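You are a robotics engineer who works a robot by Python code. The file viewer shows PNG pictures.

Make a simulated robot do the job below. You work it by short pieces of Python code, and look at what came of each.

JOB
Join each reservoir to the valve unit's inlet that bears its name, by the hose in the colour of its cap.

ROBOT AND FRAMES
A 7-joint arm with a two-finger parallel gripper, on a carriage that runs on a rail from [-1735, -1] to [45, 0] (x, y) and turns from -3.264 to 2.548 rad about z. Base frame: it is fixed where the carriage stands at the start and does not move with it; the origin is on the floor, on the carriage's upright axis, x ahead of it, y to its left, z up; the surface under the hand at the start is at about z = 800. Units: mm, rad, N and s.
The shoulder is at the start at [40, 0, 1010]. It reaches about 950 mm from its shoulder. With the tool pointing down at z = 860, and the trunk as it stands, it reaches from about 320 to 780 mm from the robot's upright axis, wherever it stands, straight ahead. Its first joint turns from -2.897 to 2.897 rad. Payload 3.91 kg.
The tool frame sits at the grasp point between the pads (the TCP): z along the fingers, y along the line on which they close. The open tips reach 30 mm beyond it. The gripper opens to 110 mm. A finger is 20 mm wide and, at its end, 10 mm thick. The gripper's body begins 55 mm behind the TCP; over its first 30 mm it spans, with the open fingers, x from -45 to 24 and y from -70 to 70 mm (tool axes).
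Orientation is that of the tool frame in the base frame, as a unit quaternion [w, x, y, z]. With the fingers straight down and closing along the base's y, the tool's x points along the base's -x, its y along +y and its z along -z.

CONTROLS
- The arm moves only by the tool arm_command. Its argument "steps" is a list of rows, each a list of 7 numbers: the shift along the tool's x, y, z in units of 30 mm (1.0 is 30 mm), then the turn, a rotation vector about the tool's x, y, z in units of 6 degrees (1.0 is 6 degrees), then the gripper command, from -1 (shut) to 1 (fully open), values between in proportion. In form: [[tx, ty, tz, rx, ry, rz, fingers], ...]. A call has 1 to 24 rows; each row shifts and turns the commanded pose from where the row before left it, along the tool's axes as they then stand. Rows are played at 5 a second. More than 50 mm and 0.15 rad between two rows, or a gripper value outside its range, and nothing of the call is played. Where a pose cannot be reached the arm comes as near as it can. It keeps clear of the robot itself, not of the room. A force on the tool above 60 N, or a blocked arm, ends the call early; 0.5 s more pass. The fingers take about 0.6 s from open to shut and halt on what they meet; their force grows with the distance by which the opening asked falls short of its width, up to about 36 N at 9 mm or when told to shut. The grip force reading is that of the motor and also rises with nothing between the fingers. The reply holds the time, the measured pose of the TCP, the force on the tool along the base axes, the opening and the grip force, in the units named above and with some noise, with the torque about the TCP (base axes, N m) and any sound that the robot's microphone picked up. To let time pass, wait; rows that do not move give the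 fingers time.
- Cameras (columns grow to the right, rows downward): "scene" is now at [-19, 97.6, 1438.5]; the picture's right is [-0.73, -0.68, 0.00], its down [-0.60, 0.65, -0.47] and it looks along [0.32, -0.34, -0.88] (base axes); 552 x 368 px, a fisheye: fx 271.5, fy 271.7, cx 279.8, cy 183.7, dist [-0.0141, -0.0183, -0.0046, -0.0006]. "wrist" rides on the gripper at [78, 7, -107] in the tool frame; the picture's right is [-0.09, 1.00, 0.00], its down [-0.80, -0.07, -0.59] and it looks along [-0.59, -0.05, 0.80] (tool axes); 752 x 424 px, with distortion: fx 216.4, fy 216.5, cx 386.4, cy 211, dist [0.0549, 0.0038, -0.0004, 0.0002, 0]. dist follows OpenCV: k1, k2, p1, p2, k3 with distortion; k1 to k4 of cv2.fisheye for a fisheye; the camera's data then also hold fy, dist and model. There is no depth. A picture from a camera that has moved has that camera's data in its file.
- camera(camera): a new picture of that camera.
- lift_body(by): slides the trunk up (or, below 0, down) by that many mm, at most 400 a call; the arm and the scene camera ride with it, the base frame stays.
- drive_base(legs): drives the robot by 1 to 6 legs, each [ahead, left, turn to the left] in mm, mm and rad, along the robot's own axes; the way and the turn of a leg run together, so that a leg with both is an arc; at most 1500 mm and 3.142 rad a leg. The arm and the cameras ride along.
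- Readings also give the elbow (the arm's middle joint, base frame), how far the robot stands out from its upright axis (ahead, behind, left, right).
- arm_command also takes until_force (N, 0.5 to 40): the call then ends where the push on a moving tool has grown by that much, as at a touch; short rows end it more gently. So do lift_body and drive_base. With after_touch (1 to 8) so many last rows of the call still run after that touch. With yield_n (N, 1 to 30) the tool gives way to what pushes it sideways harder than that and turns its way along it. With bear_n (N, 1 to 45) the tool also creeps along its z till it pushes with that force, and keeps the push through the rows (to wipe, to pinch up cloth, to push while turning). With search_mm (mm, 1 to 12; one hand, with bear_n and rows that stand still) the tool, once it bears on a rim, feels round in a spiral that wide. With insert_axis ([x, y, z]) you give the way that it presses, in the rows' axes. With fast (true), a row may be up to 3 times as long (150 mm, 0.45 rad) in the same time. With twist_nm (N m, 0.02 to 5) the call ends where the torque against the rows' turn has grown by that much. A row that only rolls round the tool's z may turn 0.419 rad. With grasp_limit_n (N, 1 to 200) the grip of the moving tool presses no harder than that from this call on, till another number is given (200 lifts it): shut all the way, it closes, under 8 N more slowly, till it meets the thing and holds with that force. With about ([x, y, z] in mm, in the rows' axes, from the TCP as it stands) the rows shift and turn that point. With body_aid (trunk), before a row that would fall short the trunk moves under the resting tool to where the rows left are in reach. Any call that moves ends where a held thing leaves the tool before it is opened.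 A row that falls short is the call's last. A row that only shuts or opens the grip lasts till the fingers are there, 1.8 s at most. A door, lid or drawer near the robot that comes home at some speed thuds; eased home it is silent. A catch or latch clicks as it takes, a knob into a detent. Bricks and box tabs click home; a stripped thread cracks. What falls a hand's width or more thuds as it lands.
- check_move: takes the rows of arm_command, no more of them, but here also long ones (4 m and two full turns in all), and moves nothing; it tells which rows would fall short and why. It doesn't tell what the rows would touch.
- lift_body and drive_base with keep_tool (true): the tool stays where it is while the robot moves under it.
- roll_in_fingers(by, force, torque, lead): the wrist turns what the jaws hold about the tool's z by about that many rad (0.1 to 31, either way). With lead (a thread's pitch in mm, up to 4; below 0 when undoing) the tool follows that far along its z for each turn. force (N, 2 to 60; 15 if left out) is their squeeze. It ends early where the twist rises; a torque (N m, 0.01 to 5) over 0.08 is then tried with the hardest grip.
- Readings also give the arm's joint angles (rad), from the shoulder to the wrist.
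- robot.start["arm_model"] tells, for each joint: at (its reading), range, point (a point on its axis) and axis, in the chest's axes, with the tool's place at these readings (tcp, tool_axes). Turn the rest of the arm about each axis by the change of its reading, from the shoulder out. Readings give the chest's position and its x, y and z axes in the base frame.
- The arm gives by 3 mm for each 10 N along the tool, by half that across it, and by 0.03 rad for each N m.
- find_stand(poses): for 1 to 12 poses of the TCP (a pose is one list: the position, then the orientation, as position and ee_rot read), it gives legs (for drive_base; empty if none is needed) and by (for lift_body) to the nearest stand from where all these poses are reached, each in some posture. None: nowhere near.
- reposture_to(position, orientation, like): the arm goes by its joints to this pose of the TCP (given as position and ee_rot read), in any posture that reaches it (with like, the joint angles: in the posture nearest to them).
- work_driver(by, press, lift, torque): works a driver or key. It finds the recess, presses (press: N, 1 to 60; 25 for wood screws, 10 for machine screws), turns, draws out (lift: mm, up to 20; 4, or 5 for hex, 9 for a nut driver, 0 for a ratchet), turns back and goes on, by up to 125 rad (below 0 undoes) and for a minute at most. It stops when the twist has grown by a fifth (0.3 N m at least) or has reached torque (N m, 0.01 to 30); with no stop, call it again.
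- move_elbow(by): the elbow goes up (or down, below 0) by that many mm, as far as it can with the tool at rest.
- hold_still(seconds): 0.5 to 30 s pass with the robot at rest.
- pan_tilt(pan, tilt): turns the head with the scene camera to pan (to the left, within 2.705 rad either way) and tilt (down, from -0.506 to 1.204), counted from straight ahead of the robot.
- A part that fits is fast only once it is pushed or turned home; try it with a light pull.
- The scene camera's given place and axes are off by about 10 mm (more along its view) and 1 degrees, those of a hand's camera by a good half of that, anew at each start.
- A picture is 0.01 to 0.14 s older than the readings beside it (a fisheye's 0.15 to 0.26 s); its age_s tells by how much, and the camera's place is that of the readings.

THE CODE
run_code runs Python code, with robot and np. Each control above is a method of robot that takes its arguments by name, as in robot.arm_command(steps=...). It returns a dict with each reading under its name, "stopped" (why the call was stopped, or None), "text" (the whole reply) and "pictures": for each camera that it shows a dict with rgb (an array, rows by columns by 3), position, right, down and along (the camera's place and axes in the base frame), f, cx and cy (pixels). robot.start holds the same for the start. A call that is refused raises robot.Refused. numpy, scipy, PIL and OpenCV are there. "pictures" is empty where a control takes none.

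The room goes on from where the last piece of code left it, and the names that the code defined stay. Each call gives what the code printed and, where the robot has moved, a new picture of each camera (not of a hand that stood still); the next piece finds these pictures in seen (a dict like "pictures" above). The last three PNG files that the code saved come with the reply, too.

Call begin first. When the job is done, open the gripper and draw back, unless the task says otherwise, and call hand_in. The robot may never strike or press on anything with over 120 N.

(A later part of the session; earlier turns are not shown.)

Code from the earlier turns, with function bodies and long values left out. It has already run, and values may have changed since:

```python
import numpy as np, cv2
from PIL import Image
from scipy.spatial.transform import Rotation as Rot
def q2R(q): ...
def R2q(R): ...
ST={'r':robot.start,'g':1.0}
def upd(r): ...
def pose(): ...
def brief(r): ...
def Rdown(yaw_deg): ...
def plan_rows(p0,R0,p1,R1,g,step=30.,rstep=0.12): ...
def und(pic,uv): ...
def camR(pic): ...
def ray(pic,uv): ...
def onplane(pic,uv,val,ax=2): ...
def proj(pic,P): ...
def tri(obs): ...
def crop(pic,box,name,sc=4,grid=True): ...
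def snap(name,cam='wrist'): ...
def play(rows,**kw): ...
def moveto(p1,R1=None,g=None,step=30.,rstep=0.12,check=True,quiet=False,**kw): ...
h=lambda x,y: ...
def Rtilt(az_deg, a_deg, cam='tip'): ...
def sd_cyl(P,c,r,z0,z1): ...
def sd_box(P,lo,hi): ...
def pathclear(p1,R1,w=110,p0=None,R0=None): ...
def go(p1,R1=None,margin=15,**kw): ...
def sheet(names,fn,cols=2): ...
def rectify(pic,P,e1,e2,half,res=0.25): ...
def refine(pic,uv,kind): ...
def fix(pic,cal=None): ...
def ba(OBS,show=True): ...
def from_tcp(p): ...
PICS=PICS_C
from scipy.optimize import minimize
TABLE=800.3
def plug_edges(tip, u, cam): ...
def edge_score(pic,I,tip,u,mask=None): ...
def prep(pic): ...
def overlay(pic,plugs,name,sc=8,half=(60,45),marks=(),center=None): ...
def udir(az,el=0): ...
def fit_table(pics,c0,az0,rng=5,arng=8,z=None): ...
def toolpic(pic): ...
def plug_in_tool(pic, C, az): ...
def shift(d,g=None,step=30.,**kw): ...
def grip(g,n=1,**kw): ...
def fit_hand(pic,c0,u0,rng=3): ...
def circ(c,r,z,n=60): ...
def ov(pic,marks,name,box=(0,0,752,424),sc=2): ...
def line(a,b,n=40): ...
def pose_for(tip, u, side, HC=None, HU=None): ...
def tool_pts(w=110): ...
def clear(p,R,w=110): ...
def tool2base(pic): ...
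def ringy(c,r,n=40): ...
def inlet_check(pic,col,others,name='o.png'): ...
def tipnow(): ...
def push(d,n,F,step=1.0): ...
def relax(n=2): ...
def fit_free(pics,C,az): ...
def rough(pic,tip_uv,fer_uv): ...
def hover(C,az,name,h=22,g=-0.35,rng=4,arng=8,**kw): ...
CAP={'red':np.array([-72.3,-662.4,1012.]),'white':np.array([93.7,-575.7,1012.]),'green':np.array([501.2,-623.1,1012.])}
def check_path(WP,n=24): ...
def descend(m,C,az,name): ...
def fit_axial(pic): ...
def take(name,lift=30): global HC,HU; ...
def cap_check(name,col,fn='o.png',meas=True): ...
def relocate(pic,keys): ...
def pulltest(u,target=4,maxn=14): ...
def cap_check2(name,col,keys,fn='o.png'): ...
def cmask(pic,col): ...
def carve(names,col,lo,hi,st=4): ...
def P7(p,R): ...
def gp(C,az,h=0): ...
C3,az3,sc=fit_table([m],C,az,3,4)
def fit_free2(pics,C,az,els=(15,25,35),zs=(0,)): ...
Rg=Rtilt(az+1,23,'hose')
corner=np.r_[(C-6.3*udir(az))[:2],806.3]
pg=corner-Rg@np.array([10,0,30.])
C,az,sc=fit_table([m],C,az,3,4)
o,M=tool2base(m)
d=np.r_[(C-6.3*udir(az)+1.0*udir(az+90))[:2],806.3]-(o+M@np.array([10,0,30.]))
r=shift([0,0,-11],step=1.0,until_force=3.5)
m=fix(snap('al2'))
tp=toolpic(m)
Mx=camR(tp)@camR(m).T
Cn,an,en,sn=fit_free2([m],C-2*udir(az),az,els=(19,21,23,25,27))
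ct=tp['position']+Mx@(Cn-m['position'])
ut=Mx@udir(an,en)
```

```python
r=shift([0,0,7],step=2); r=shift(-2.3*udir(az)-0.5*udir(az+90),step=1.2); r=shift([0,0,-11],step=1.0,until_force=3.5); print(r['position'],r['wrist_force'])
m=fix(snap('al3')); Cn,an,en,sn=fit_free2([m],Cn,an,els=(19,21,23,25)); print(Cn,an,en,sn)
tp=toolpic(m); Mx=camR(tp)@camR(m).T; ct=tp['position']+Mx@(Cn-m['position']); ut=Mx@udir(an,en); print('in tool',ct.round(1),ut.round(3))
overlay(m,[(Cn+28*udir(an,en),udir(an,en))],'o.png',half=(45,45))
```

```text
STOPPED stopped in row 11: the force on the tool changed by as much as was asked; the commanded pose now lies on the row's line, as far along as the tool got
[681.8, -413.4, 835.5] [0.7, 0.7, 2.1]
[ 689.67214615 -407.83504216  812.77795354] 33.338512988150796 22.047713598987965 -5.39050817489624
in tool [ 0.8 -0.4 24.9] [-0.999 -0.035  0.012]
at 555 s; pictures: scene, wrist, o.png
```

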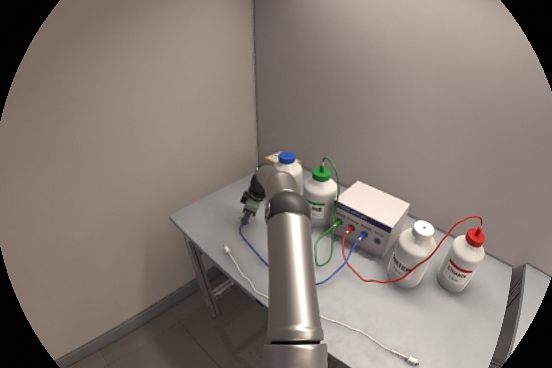

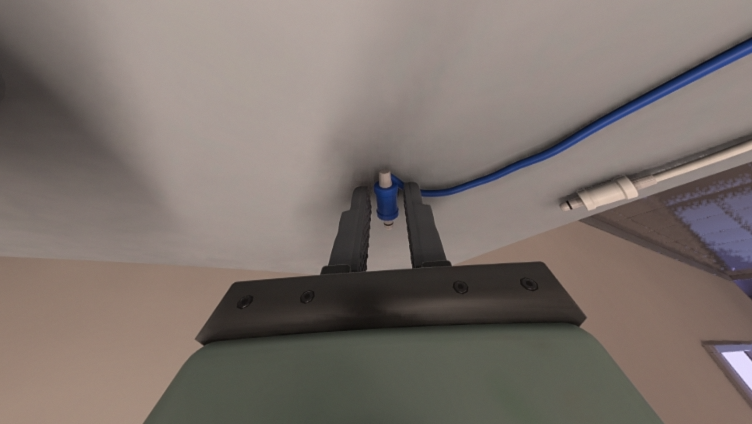

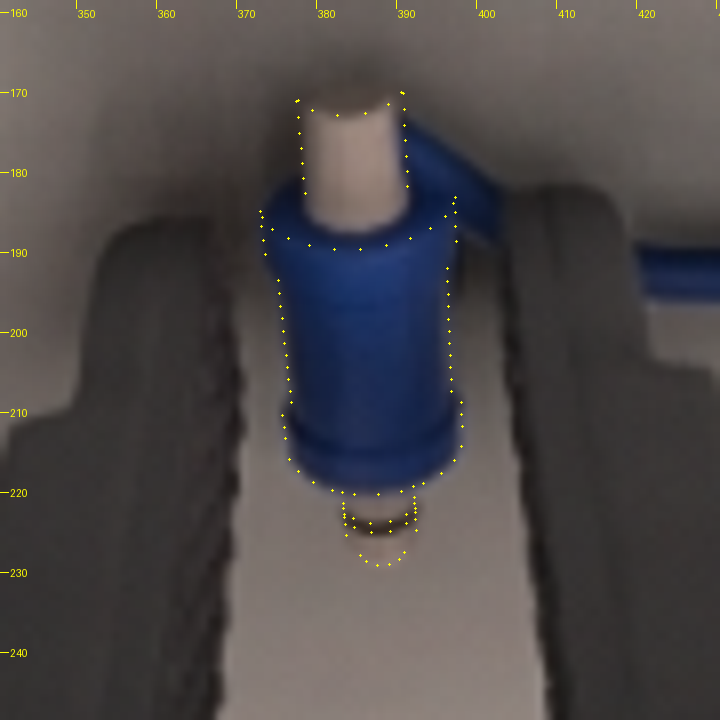

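```python
r=grip(-0.66,grasp_limit_n=200); r=grip(-1,2); print(r['grip_width'],r['grasp_force'],r['wrist_force'])
f1=snap('am1'); r=shift([0,0,45],step=6); f2=snap('am2'); print(r['grip_width'])
c0=np.array([ct[0],-0.3,ct[2]]);u0=np.array([-np.cos(0.012),0,np.sin(0.012)])
c1,u1=fit_hand(f1,c0,u0,2); c2,u2=fit_hand(f2,c0,u0,2)
overlay(toolpic(f1),[(c0+28*u0,u0)],'o.png',half=(45,45)); overlay(toolpic(f2),[(c0+28*u0,u0)],'o2.png',half=(45,45))
```

```text
15.0 36.1 [-0.2, -0.9, 0.1]
15.0
in hand [ 1.1 -0.4 24.9] tilt -0.4 yaw 0.7 tip [-26.9  -0.   24.7] score -5.03
in hand [ 1.4 -0.2 24.9] tilt -0.4 yaw 0.1 tip [-26.6  -0.2  24.7] score -5.1
at 558 s; pictures: scene, wrist, o.png, o2.png
```

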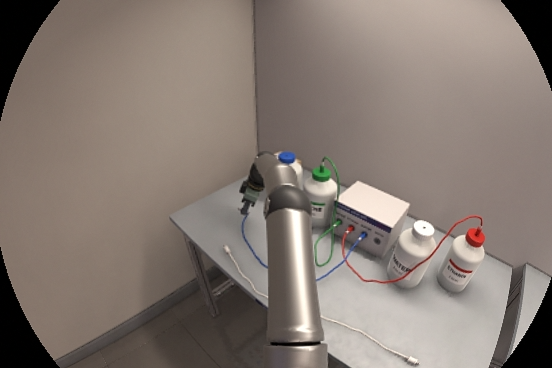

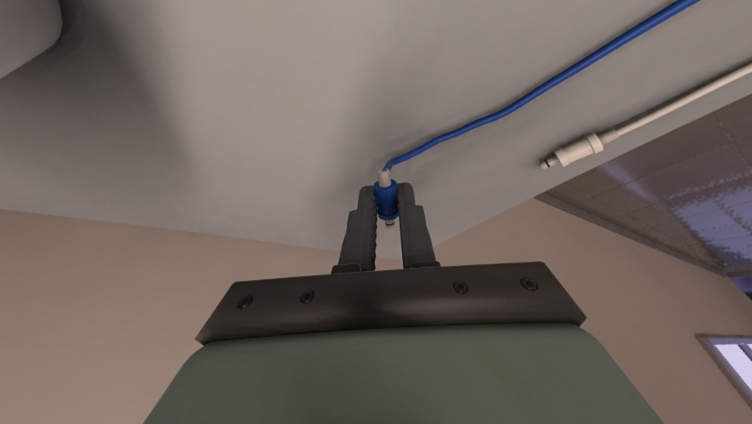

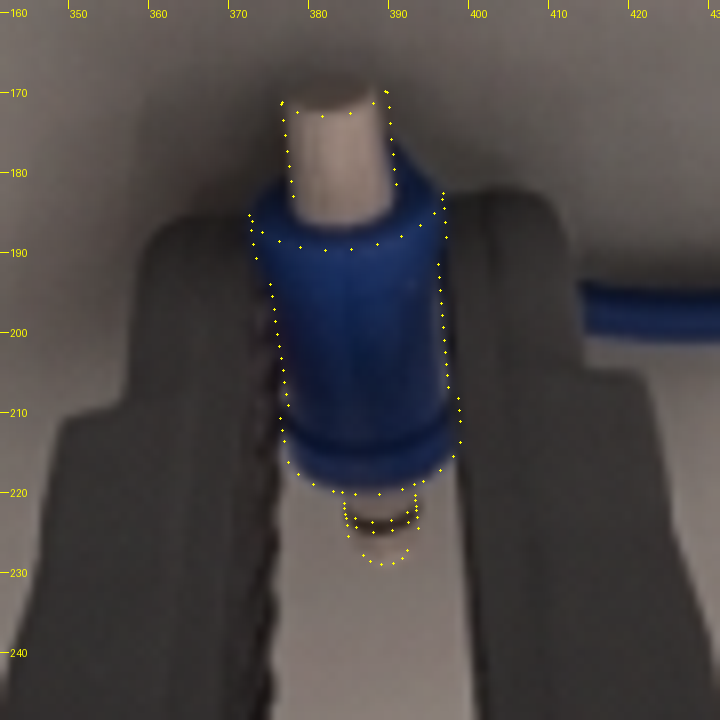

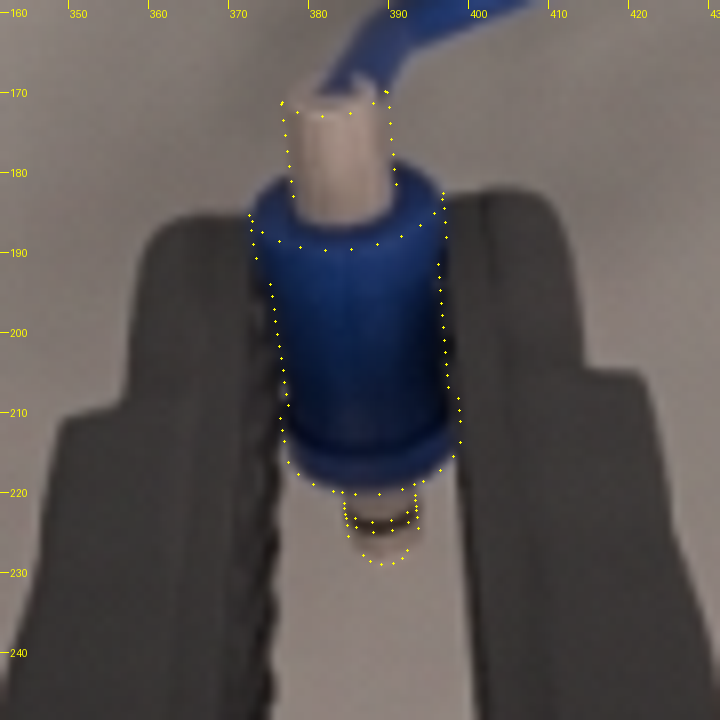

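```python
HC=np.array([1.2,-0.3,24.9]);HU=np.array([-1.,0,0.002]);HU/=np.linalg.norm(HU)
PHI=100
WP=[pose_for([660,-400,860],udir(20,0),[0,0,1]),pose_for([620,-420,960],udir(30,-15),[0,0,1]),pose_for([600,-450,1030],udir(60,-45),[0,0,1]),pose_for([630,-530,1050],udir(PHI-5,-80),udir(PHI-5)),pose_for(CAP['blue']+[0,0,25],[0,0,-1],udir(PHI)),pose_for(CAP['blue']+[0,0,-22],[0,0,-1],udir(PHI))]
print(check_path(WP)); print([clear(*w,15)[0] for w in WP])
r=go(*WP[0],step=8,rstep=0.04,quiet=True); snap('an0')
r=go(*WP[1],step=8,rstep=0.04,quiet=True); snap('an1')
sheet(['am2','an0','an1'],'sheet.png')
```

```text
every row is in reach
[(54.6, 'table', 'finger'), (132.3, 'blue', 'body'), (138.2, 'blue', 'finger'), (86.2, 'blue', 'finger'), (41.3, 'blue', 'finger'), (-5.7, 'blue', 'finger')]
at 564 s; pictures: scene, wrist, sheet.png
```

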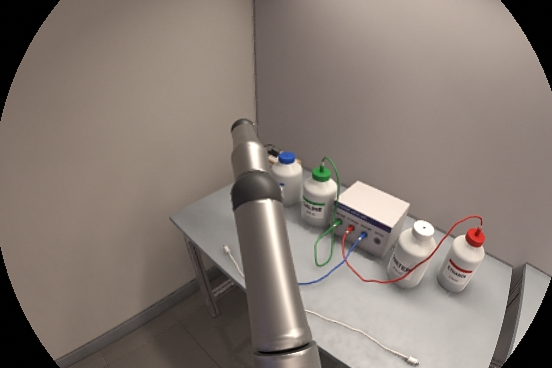

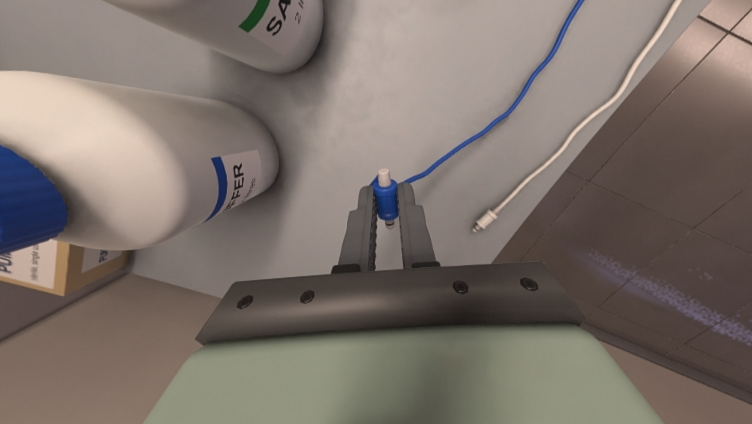

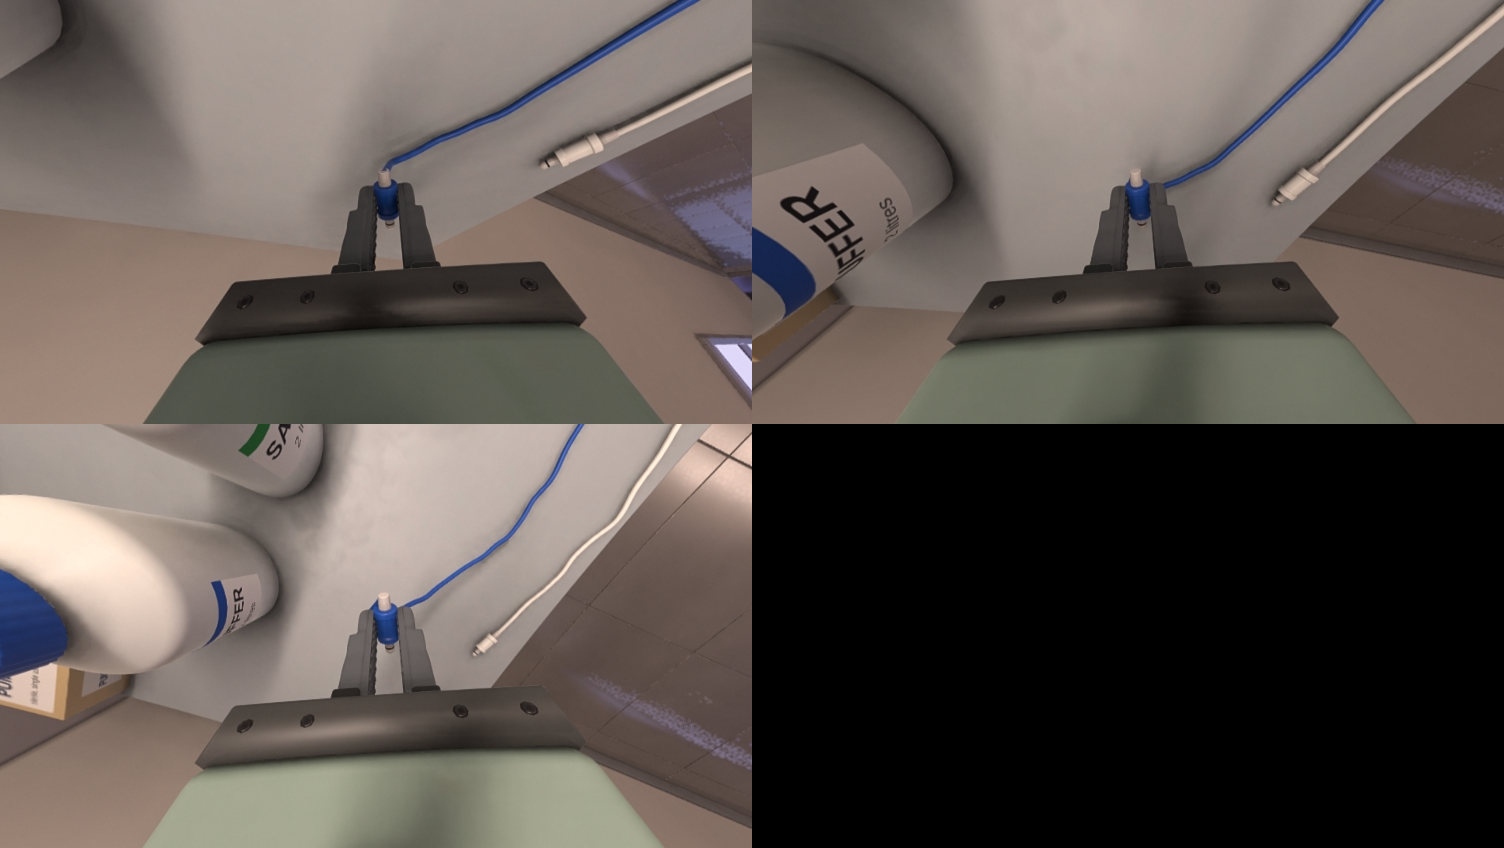

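```python
names=[]
for i,(tp_,h_) in enumerate((([640,-400,1020],-20),([640,-260,1040],-25),([620,-130,1020],-15),([635,-70,1000],-5),([650,-40,1000],5))):
    p,R=pose_for(tp_,udir(h_,0),[0,0,1]); r=go(p,R,step=8,rstep=0.05,quiet=True,**({'until_force':2.5} if i>2 else {})); snap(f'ao{i}'); names.append(f'ao{i}'); print(r['position'],r['wrist_force'])
Image.fromarray(np.hstack([np.array(crop(PICS[n],(326,90,446,240),'c.png',3)) for n in names])).save('c.png')
gs=snap('gs','scene'); u=proj(gs,pose()[0])[0]; crop(gs,(u[0]-30,u[1]-50,u[0]+120,u[1]+50),'s.png',6)
```

```text
[615.8, -391.1, 1044.6] [-0.4, -0.5, -1.1]
[615.1, -247.8, 1063.6] [-0.1, -0.2, -1.2]
[596.4, -122.9, 1045.2] [0.1, -0.4, -0.3]
[609.2, -66.6, 1026.2] [0.0, 0.0, -0.8]
[621.5, -42.2, 1024.5] [0.0, 0.1, -0.4]
at 581 s; pictures: scene, wrist, c.png, s.png
```

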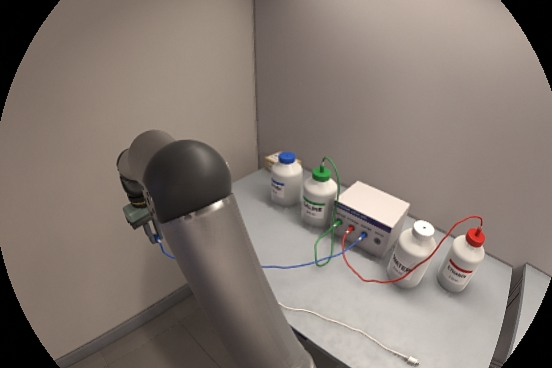

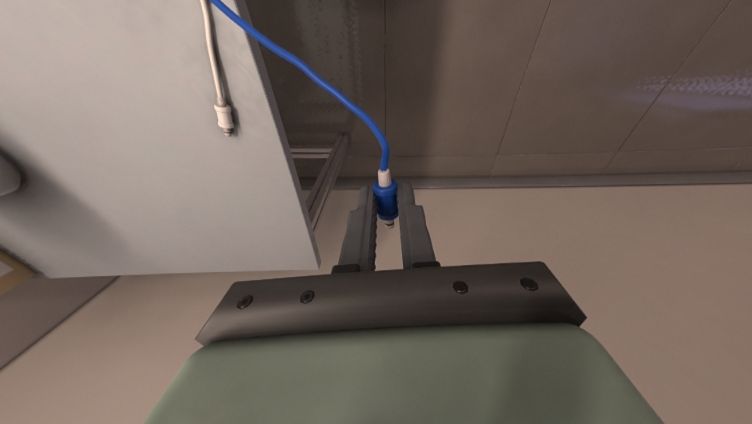

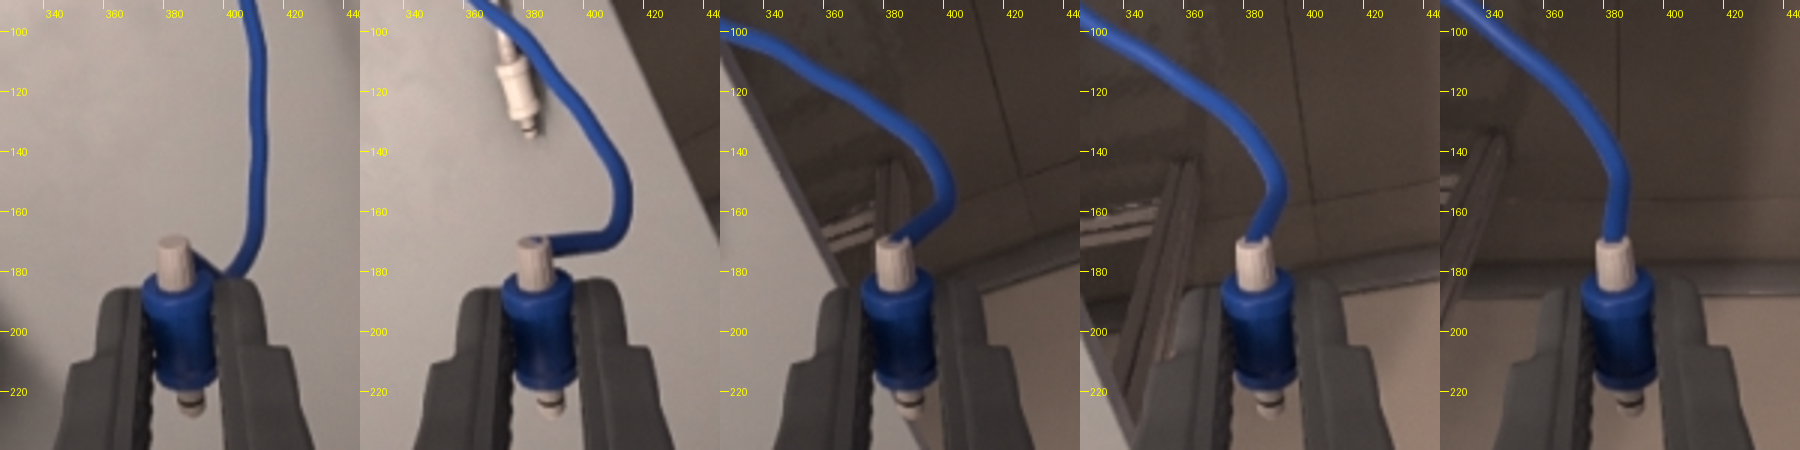

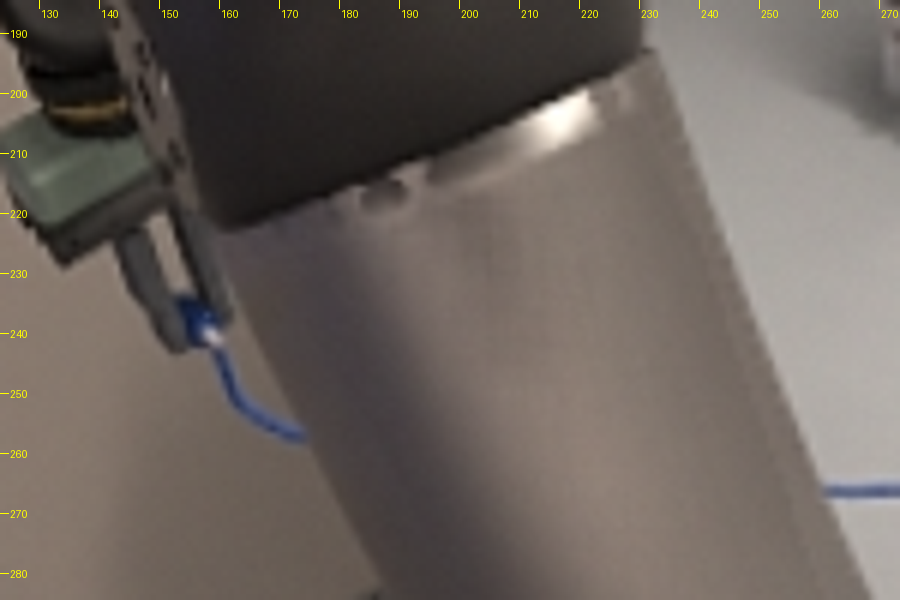

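```python
names=[]
for i in range(7):
    r=shift(udir(57,10)*7,step=1.4,until_force=2.0); st=r['stopped']; r=upd(robot.hold_still(seconds=1.0)); print(r['position'],r['mean force'])
    if st or np.linalg.norm(r['mean force'])>1.3: break
snap('ap0'); names=['ap0']
for i,dd in enumerate((25,50,80)):
    r=shift(-udir(57,5)*dd,step=5); snap(f'ap{i+1}'); names.append(f'ap{i+1}')
Image.fromarray(np.hstack([np.array(crop(PICS[n],(326,90,446,240),'c.png',3)) for n in names])).save('c.png')
```

```text
[626.6, -36.0, 1024.5] [-0.28, -0.27, -0.45]
[630.3, -31.2, 1027.7] [-0.31, -0.27, -0.23]
[633.6, -25.0, 1028.1] [-0.05, -0.44, -0.35]
[637.6, -18.1, 1028.4] [-0.23, -0.44, -0.43]
[642.1, -14.7, 1029.0] [-0.22, -0.42, -0.41]
[645.3, -6.9, 1030.6] [-0.88, -1.01, -0.49]
at 603 s; pictures: scene, wrist, c.png
```

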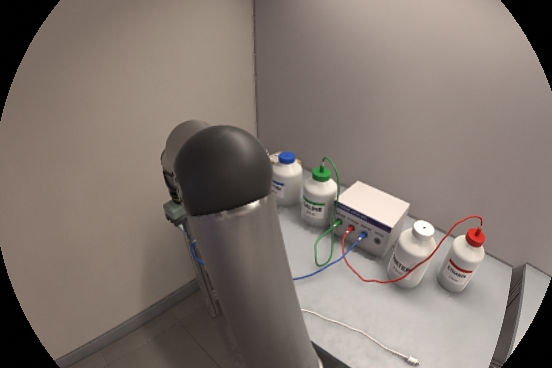

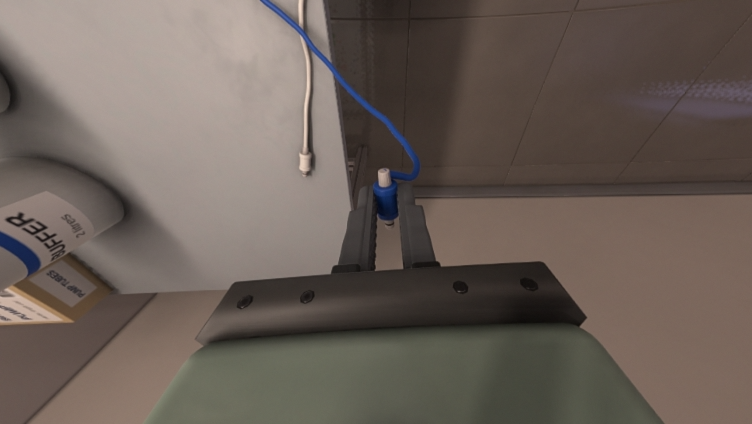

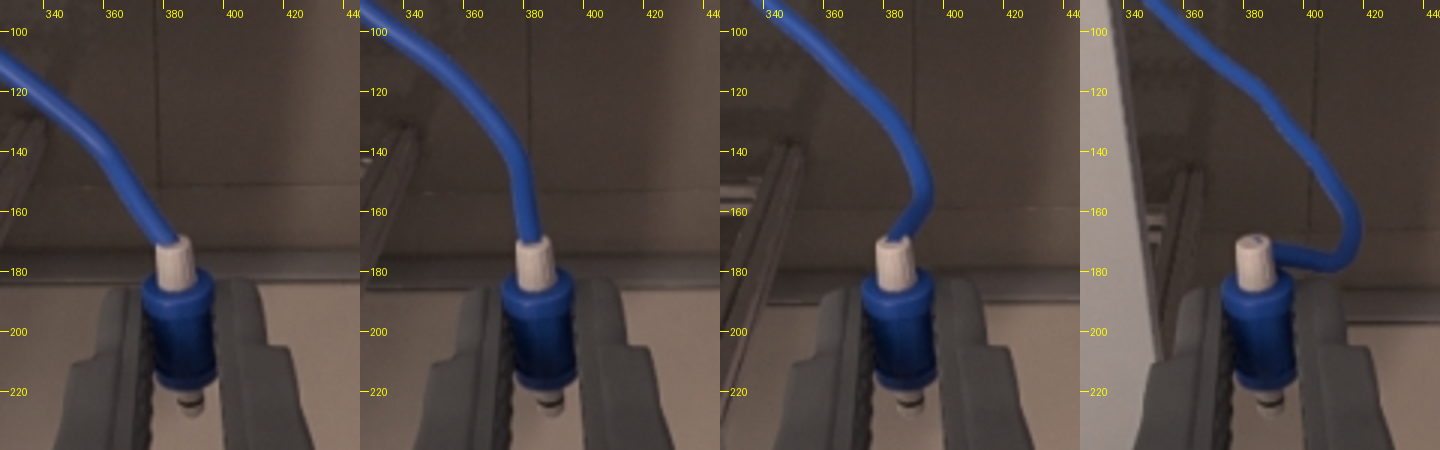

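```python
import inspect, time
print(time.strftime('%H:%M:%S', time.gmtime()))
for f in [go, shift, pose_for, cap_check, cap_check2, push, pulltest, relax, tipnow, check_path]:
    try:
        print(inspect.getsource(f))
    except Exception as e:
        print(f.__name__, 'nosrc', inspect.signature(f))
print(pose())
snap('w_a'); snap('s_a', cam='scene')
sheet(['w_a','s_a'],'now.png')
```

```text
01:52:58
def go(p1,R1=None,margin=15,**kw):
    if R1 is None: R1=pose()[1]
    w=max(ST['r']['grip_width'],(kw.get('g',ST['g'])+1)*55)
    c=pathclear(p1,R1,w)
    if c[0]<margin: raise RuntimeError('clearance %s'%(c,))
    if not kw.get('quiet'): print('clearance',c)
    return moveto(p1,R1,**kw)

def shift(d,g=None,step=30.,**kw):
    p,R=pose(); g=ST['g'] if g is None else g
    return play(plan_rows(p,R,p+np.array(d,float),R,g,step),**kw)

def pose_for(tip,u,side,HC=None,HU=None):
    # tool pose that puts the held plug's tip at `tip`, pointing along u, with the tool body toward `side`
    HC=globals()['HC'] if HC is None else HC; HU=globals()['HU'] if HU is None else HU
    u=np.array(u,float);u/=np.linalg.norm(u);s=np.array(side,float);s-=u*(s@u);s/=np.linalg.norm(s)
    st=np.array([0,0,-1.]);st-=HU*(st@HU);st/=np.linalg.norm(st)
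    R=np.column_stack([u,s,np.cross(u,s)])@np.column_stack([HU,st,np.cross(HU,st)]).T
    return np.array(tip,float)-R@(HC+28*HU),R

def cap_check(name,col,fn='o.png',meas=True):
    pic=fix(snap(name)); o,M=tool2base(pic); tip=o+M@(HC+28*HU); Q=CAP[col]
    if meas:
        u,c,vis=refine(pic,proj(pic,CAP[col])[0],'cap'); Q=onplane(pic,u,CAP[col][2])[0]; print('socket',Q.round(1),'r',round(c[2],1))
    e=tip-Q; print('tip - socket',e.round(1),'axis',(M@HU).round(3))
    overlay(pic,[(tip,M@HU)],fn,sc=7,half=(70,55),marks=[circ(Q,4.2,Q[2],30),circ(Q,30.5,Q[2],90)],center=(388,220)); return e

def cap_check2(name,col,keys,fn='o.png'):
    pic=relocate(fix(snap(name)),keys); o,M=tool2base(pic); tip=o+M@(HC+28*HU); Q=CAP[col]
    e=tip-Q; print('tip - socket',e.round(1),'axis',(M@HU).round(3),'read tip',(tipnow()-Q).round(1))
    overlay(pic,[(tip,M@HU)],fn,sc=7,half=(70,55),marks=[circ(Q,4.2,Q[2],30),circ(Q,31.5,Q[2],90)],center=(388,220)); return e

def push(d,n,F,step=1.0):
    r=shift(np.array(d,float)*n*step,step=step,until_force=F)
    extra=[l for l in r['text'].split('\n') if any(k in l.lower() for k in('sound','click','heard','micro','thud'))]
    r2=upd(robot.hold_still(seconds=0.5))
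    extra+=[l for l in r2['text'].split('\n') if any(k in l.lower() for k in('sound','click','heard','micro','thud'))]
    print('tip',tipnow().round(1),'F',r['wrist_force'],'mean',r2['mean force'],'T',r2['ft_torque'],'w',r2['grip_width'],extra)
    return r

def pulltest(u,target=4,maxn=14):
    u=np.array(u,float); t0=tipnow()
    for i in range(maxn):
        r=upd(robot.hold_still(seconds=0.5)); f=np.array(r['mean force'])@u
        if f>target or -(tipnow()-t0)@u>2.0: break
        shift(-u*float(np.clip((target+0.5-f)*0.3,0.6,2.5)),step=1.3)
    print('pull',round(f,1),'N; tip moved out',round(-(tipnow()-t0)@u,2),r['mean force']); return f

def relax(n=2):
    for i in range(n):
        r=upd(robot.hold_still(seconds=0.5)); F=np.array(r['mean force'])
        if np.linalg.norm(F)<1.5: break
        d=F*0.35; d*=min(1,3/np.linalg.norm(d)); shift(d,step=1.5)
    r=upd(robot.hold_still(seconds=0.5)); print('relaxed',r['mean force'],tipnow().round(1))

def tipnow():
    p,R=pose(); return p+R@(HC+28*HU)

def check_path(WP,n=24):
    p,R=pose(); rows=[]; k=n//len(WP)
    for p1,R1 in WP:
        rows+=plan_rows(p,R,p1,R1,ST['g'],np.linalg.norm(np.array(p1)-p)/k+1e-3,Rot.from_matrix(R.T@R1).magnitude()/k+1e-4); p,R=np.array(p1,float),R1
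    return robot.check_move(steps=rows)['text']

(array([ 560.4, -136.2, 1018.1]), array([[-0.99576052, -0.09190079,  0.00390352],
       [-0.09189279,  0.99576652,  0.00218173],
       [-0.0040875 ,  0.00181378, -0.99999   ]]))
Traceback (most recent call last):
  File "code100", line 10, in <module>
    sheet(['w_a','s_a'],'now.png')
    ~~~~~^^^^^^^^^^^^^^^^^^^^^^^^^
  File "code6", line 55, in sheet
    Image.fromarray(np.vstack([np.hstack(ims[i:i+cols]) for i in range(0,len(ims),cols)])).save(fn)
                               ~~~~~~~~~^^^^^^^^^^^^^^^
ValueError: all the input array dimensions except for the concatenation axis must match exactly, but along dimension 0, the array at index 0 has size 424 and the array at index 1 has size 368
at 603 s; pictures: none, as the robot has not moved
```

```python
from PIL import Image
Image.fromarray(PICS['w_a']['rgb']).resize((1504,848),Image.LANCZOS).save('w.png')
Image.fromarray(PICS['s_a']['rgb']).resize((1380,920),Image.LANCZOS).save('s.png')
```

```text
at 603 s; pictures: w.png, s.png
```

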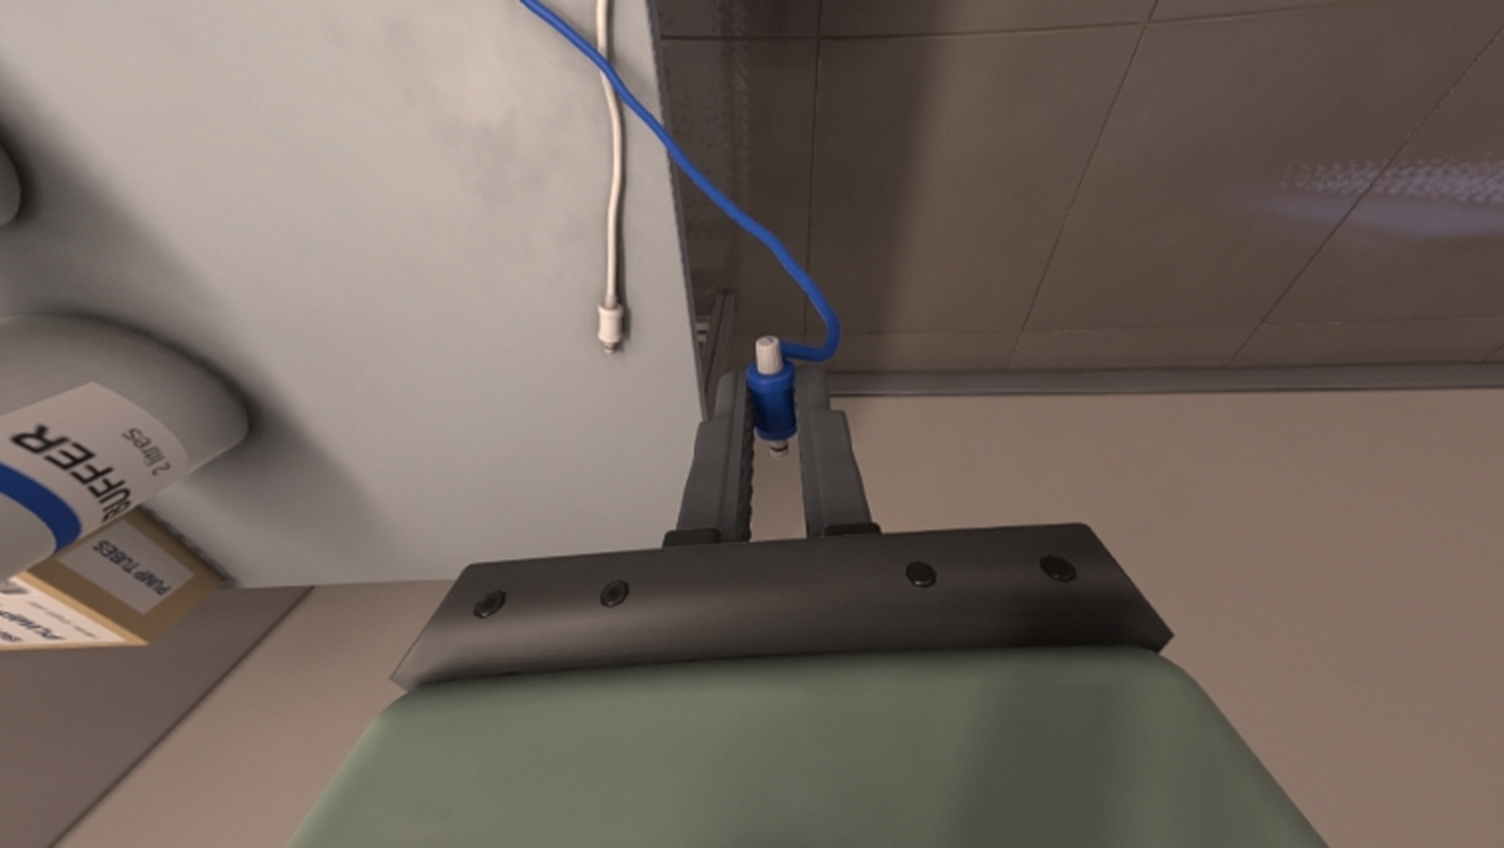

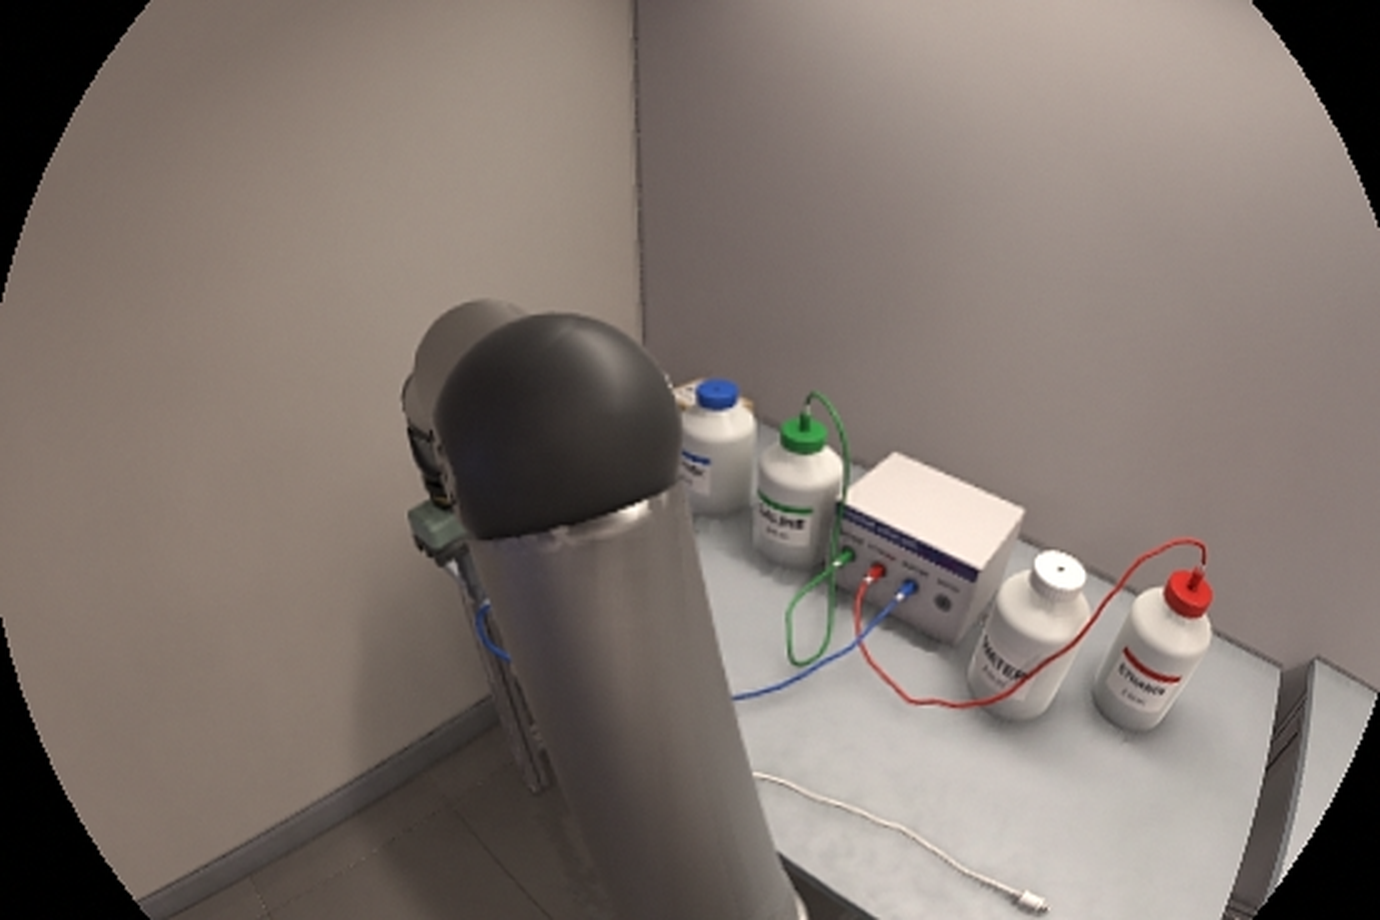

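```python
crop(PICS['w_a'],(340,110,460,240),'o.png',8)
print(ST['r']['text'])
```

```text
clock: 603.0
position: [560.4, -136.2, 1018.1]
ee_rot: [0.002, -0.046, 0.999, 0.001]
wrist_force: [0.5, -0.7, -1.3]
ft_torque: [0.0, 0.0, 0.01]
grip_width: 14.9
grasp_force: 36.0
joint angles: [0.295, 0.339, 0.024, 1.705, -0.005, 1.096, -0.363]
elbow: [234.7, -44.8, 1353.4]
joints allow a turn about the tool's z of: [4.189, -3.491]
trunk travel left (down, up): [-453.0, 137.0]
robot x, y, heading: [38.8, 3.7, 0.001]
stands out: [571.0, 1985.0, 227.0, 209.0]
chest position: [40.6, -0.2, 1008.0]
chest axes: [[1.0, -0.0015, 0.0], [0.0015, 1.0, 0.0], [0.0, 0.0, 1.0]]
head pan, tilt: [-0.799, 0.55]
at 603 s; pictures: o.png
```

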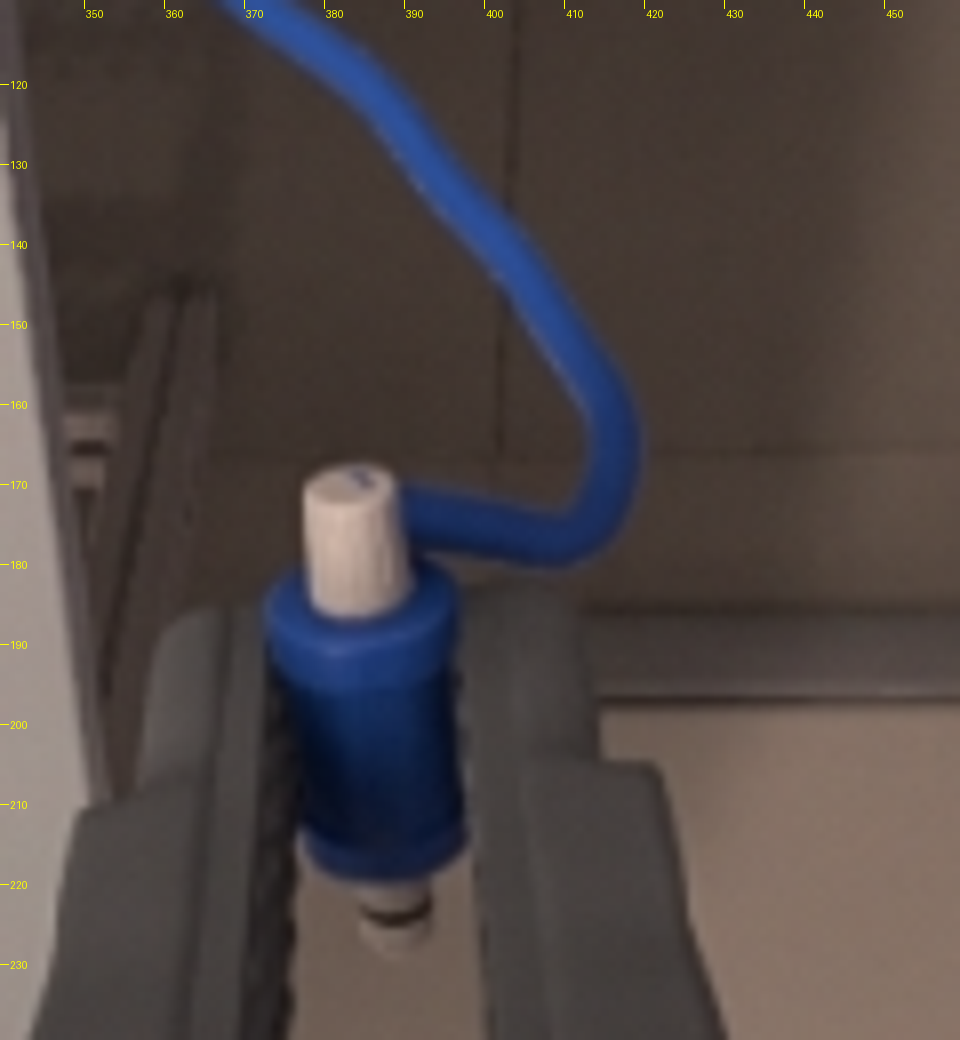

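```python
def both(n):
    snap('w_'+n); snap('s_'+n, cam='scene')
    Image.fromarray(PICS['w_'+n]['rgb']).resize((1504,848),Image.LANCZOS).save('w.png')
    Image.fromarray(PICS['s_'+n]['rgb']).resize((1380,920),Image.LANCZOS).save('s.png')
WP=[pose_for([620,-420,1030],udir(30,-15),[0,0,1]),pose_for([600,-450,1030],udir(60,-45),[0,0,1]),pose_for([630,-530,1050],udir(95,-80),udir(95)),pose_for(CAP['blue']+[0,0,25],[0,0,-1],udir(100))]
print(check_path(WP))
for w in WP[:2]:
    go(*w,step=15,rstep=0.06)
both('b1')
```

```text
every row is in reach
clearance (153.6, 'green', 'finger', np.float64(1.0))
t 607.5 pos [603.7, -428.6, 1060.7] q [-0.126, -0.255, 0.958, -0.035] F [-0.3, -0.2, 0.3] T [0.0, -0.02, 0.0] w 14.9 gf 36.2 stop None
  j [0.606, 1.037, -0.04, 0.386, -0.211, 1.819, -1.192] elbow [361.7, -197.0, 1169.0]
   joints allow a turn about the tool's z of : [4.189, -1.745]
  err [ 0.7  0.9 -0.3] [-0.21  0.04 -0.17]
clearance (138.3, 'blue', 'finger', np.float64(1.0))
t 610.6 pos [599.0, -451.1, 1068.0] q [-0.33, -0.465, 0.799, -0.191] F [-0.3, -0.6, -0.4] T [0.01, 0.02, -0.05] w 14.9 gf 35.8 stop None
  j [0.412, 0.873, -0.215, 0.845, -0.625, 1.436, -1.518] elbow [362.9, -134.4, 1222.2]
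   joints allow a turn about the tool's z of : [4.887, -1.571]
  err [-0.1 -0.1  1.4] [0.1  0.05 0.36]
at 611 s; pictures: scene, wrist, w.png, s.png
```

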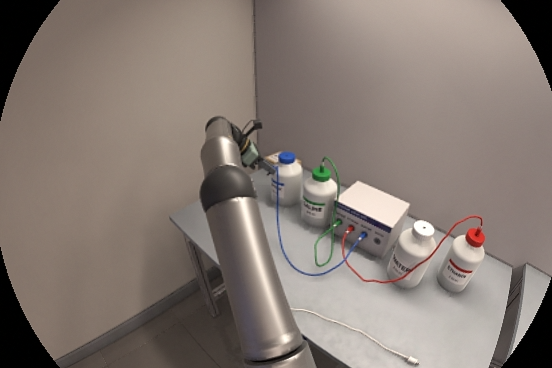

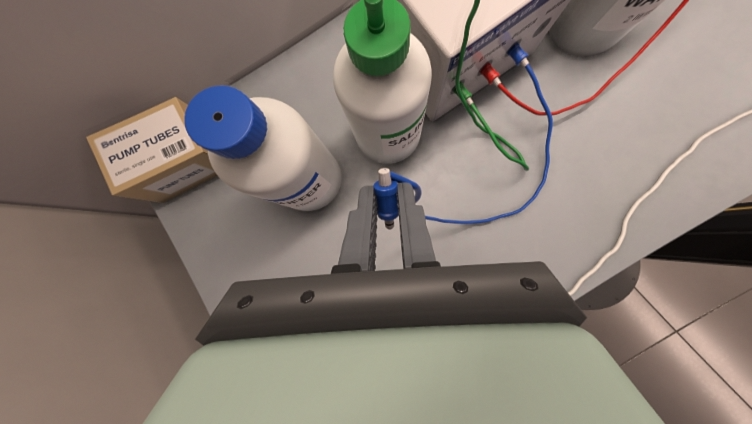

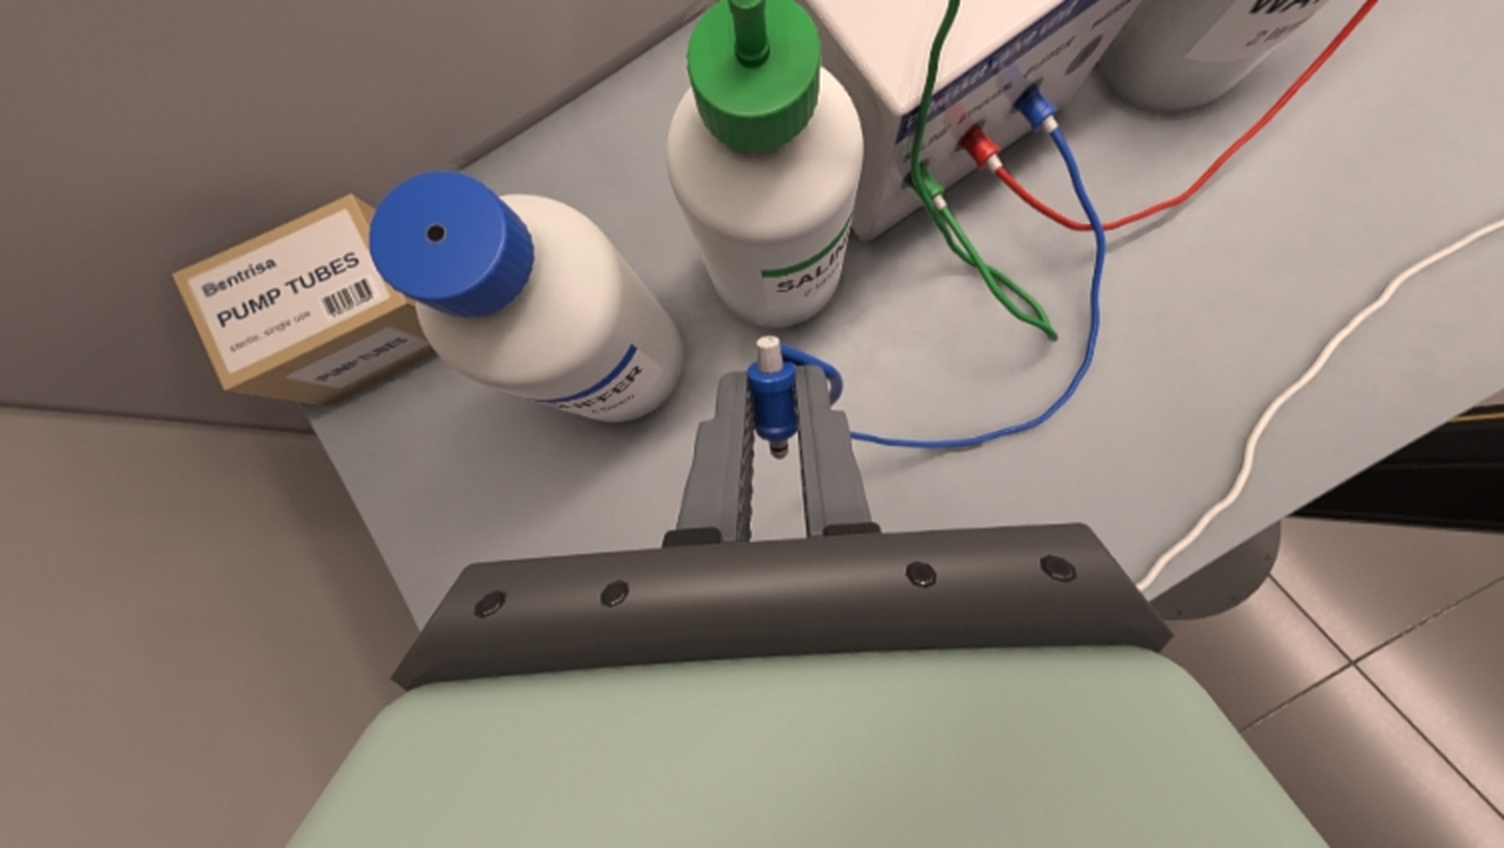

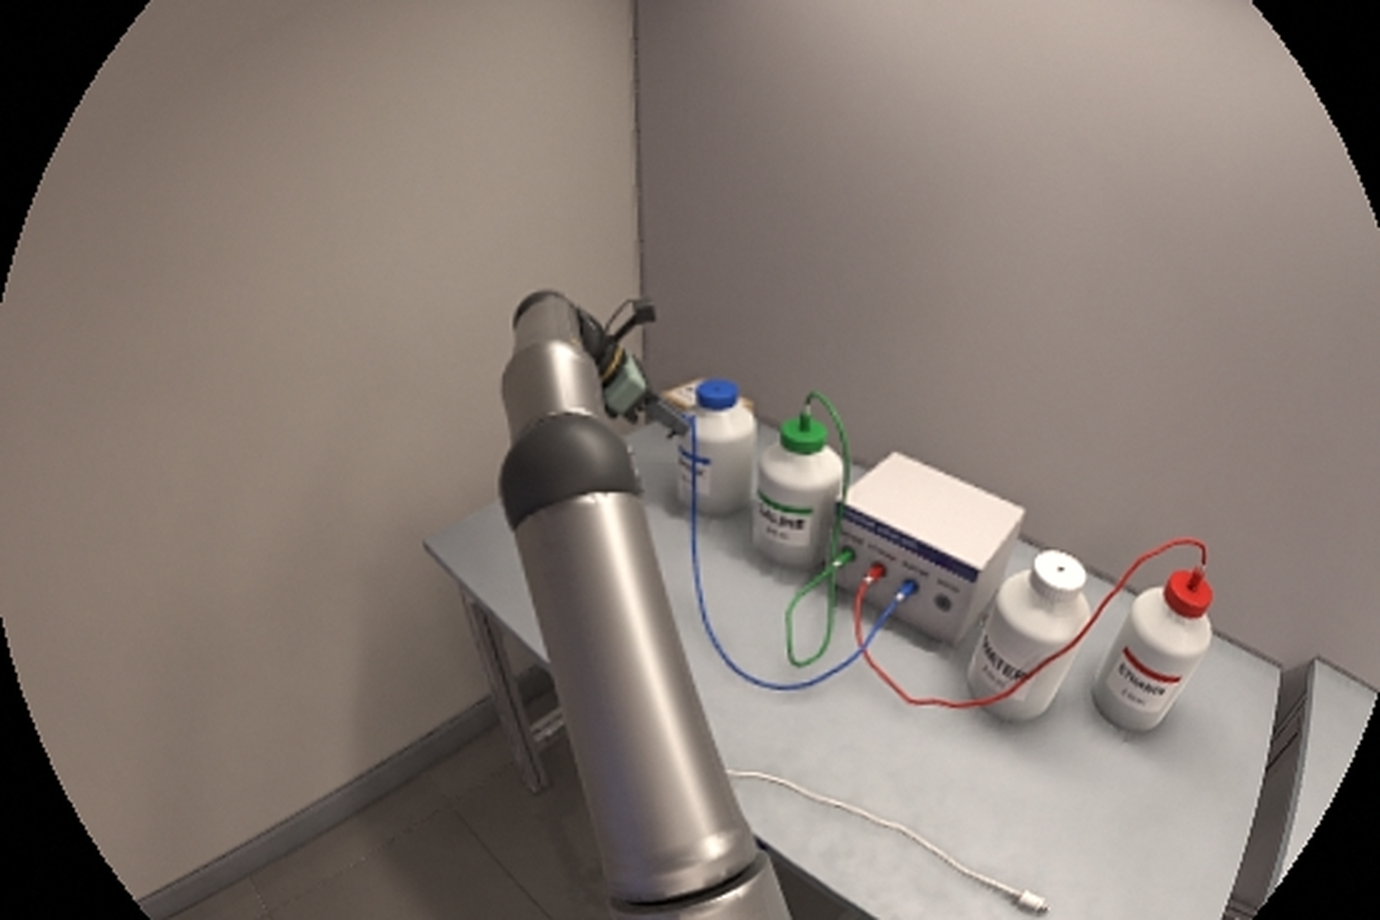

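```python
def rollpose(tip,az,el,roll):
    u=udir(az,el); s=np.array([0,0,1.]); s-=u*(s@u); s/=np.linalg.norm(s)
    return pose_for(tip,u,Rot.from_rotvec(u*np.radians(roll)).apply(s))
T0=[540,-280,1060]
for sg in (1,-1):
    print(sg,check_path([rollpose(T0,25,0,0)]+[rollpose(T0,25,0,sg*a) for a in (45,90,120)]))
```

```text
1 would fall short: row 12, 13, 14, 15, 16, 17, 18, 19, 20, 21, 22, 23, 24 (row 12: joint 6 at its end (1 is at the shoulder); short by 3.0 mm and 0.105 rad; the last pose is in reach with the trunk moved by -100.0 mm; with body_aid the robot looks for a place from which the rows are in reach)
-1 every row is in reach
at 611 s; pictures: scene, wrist
```

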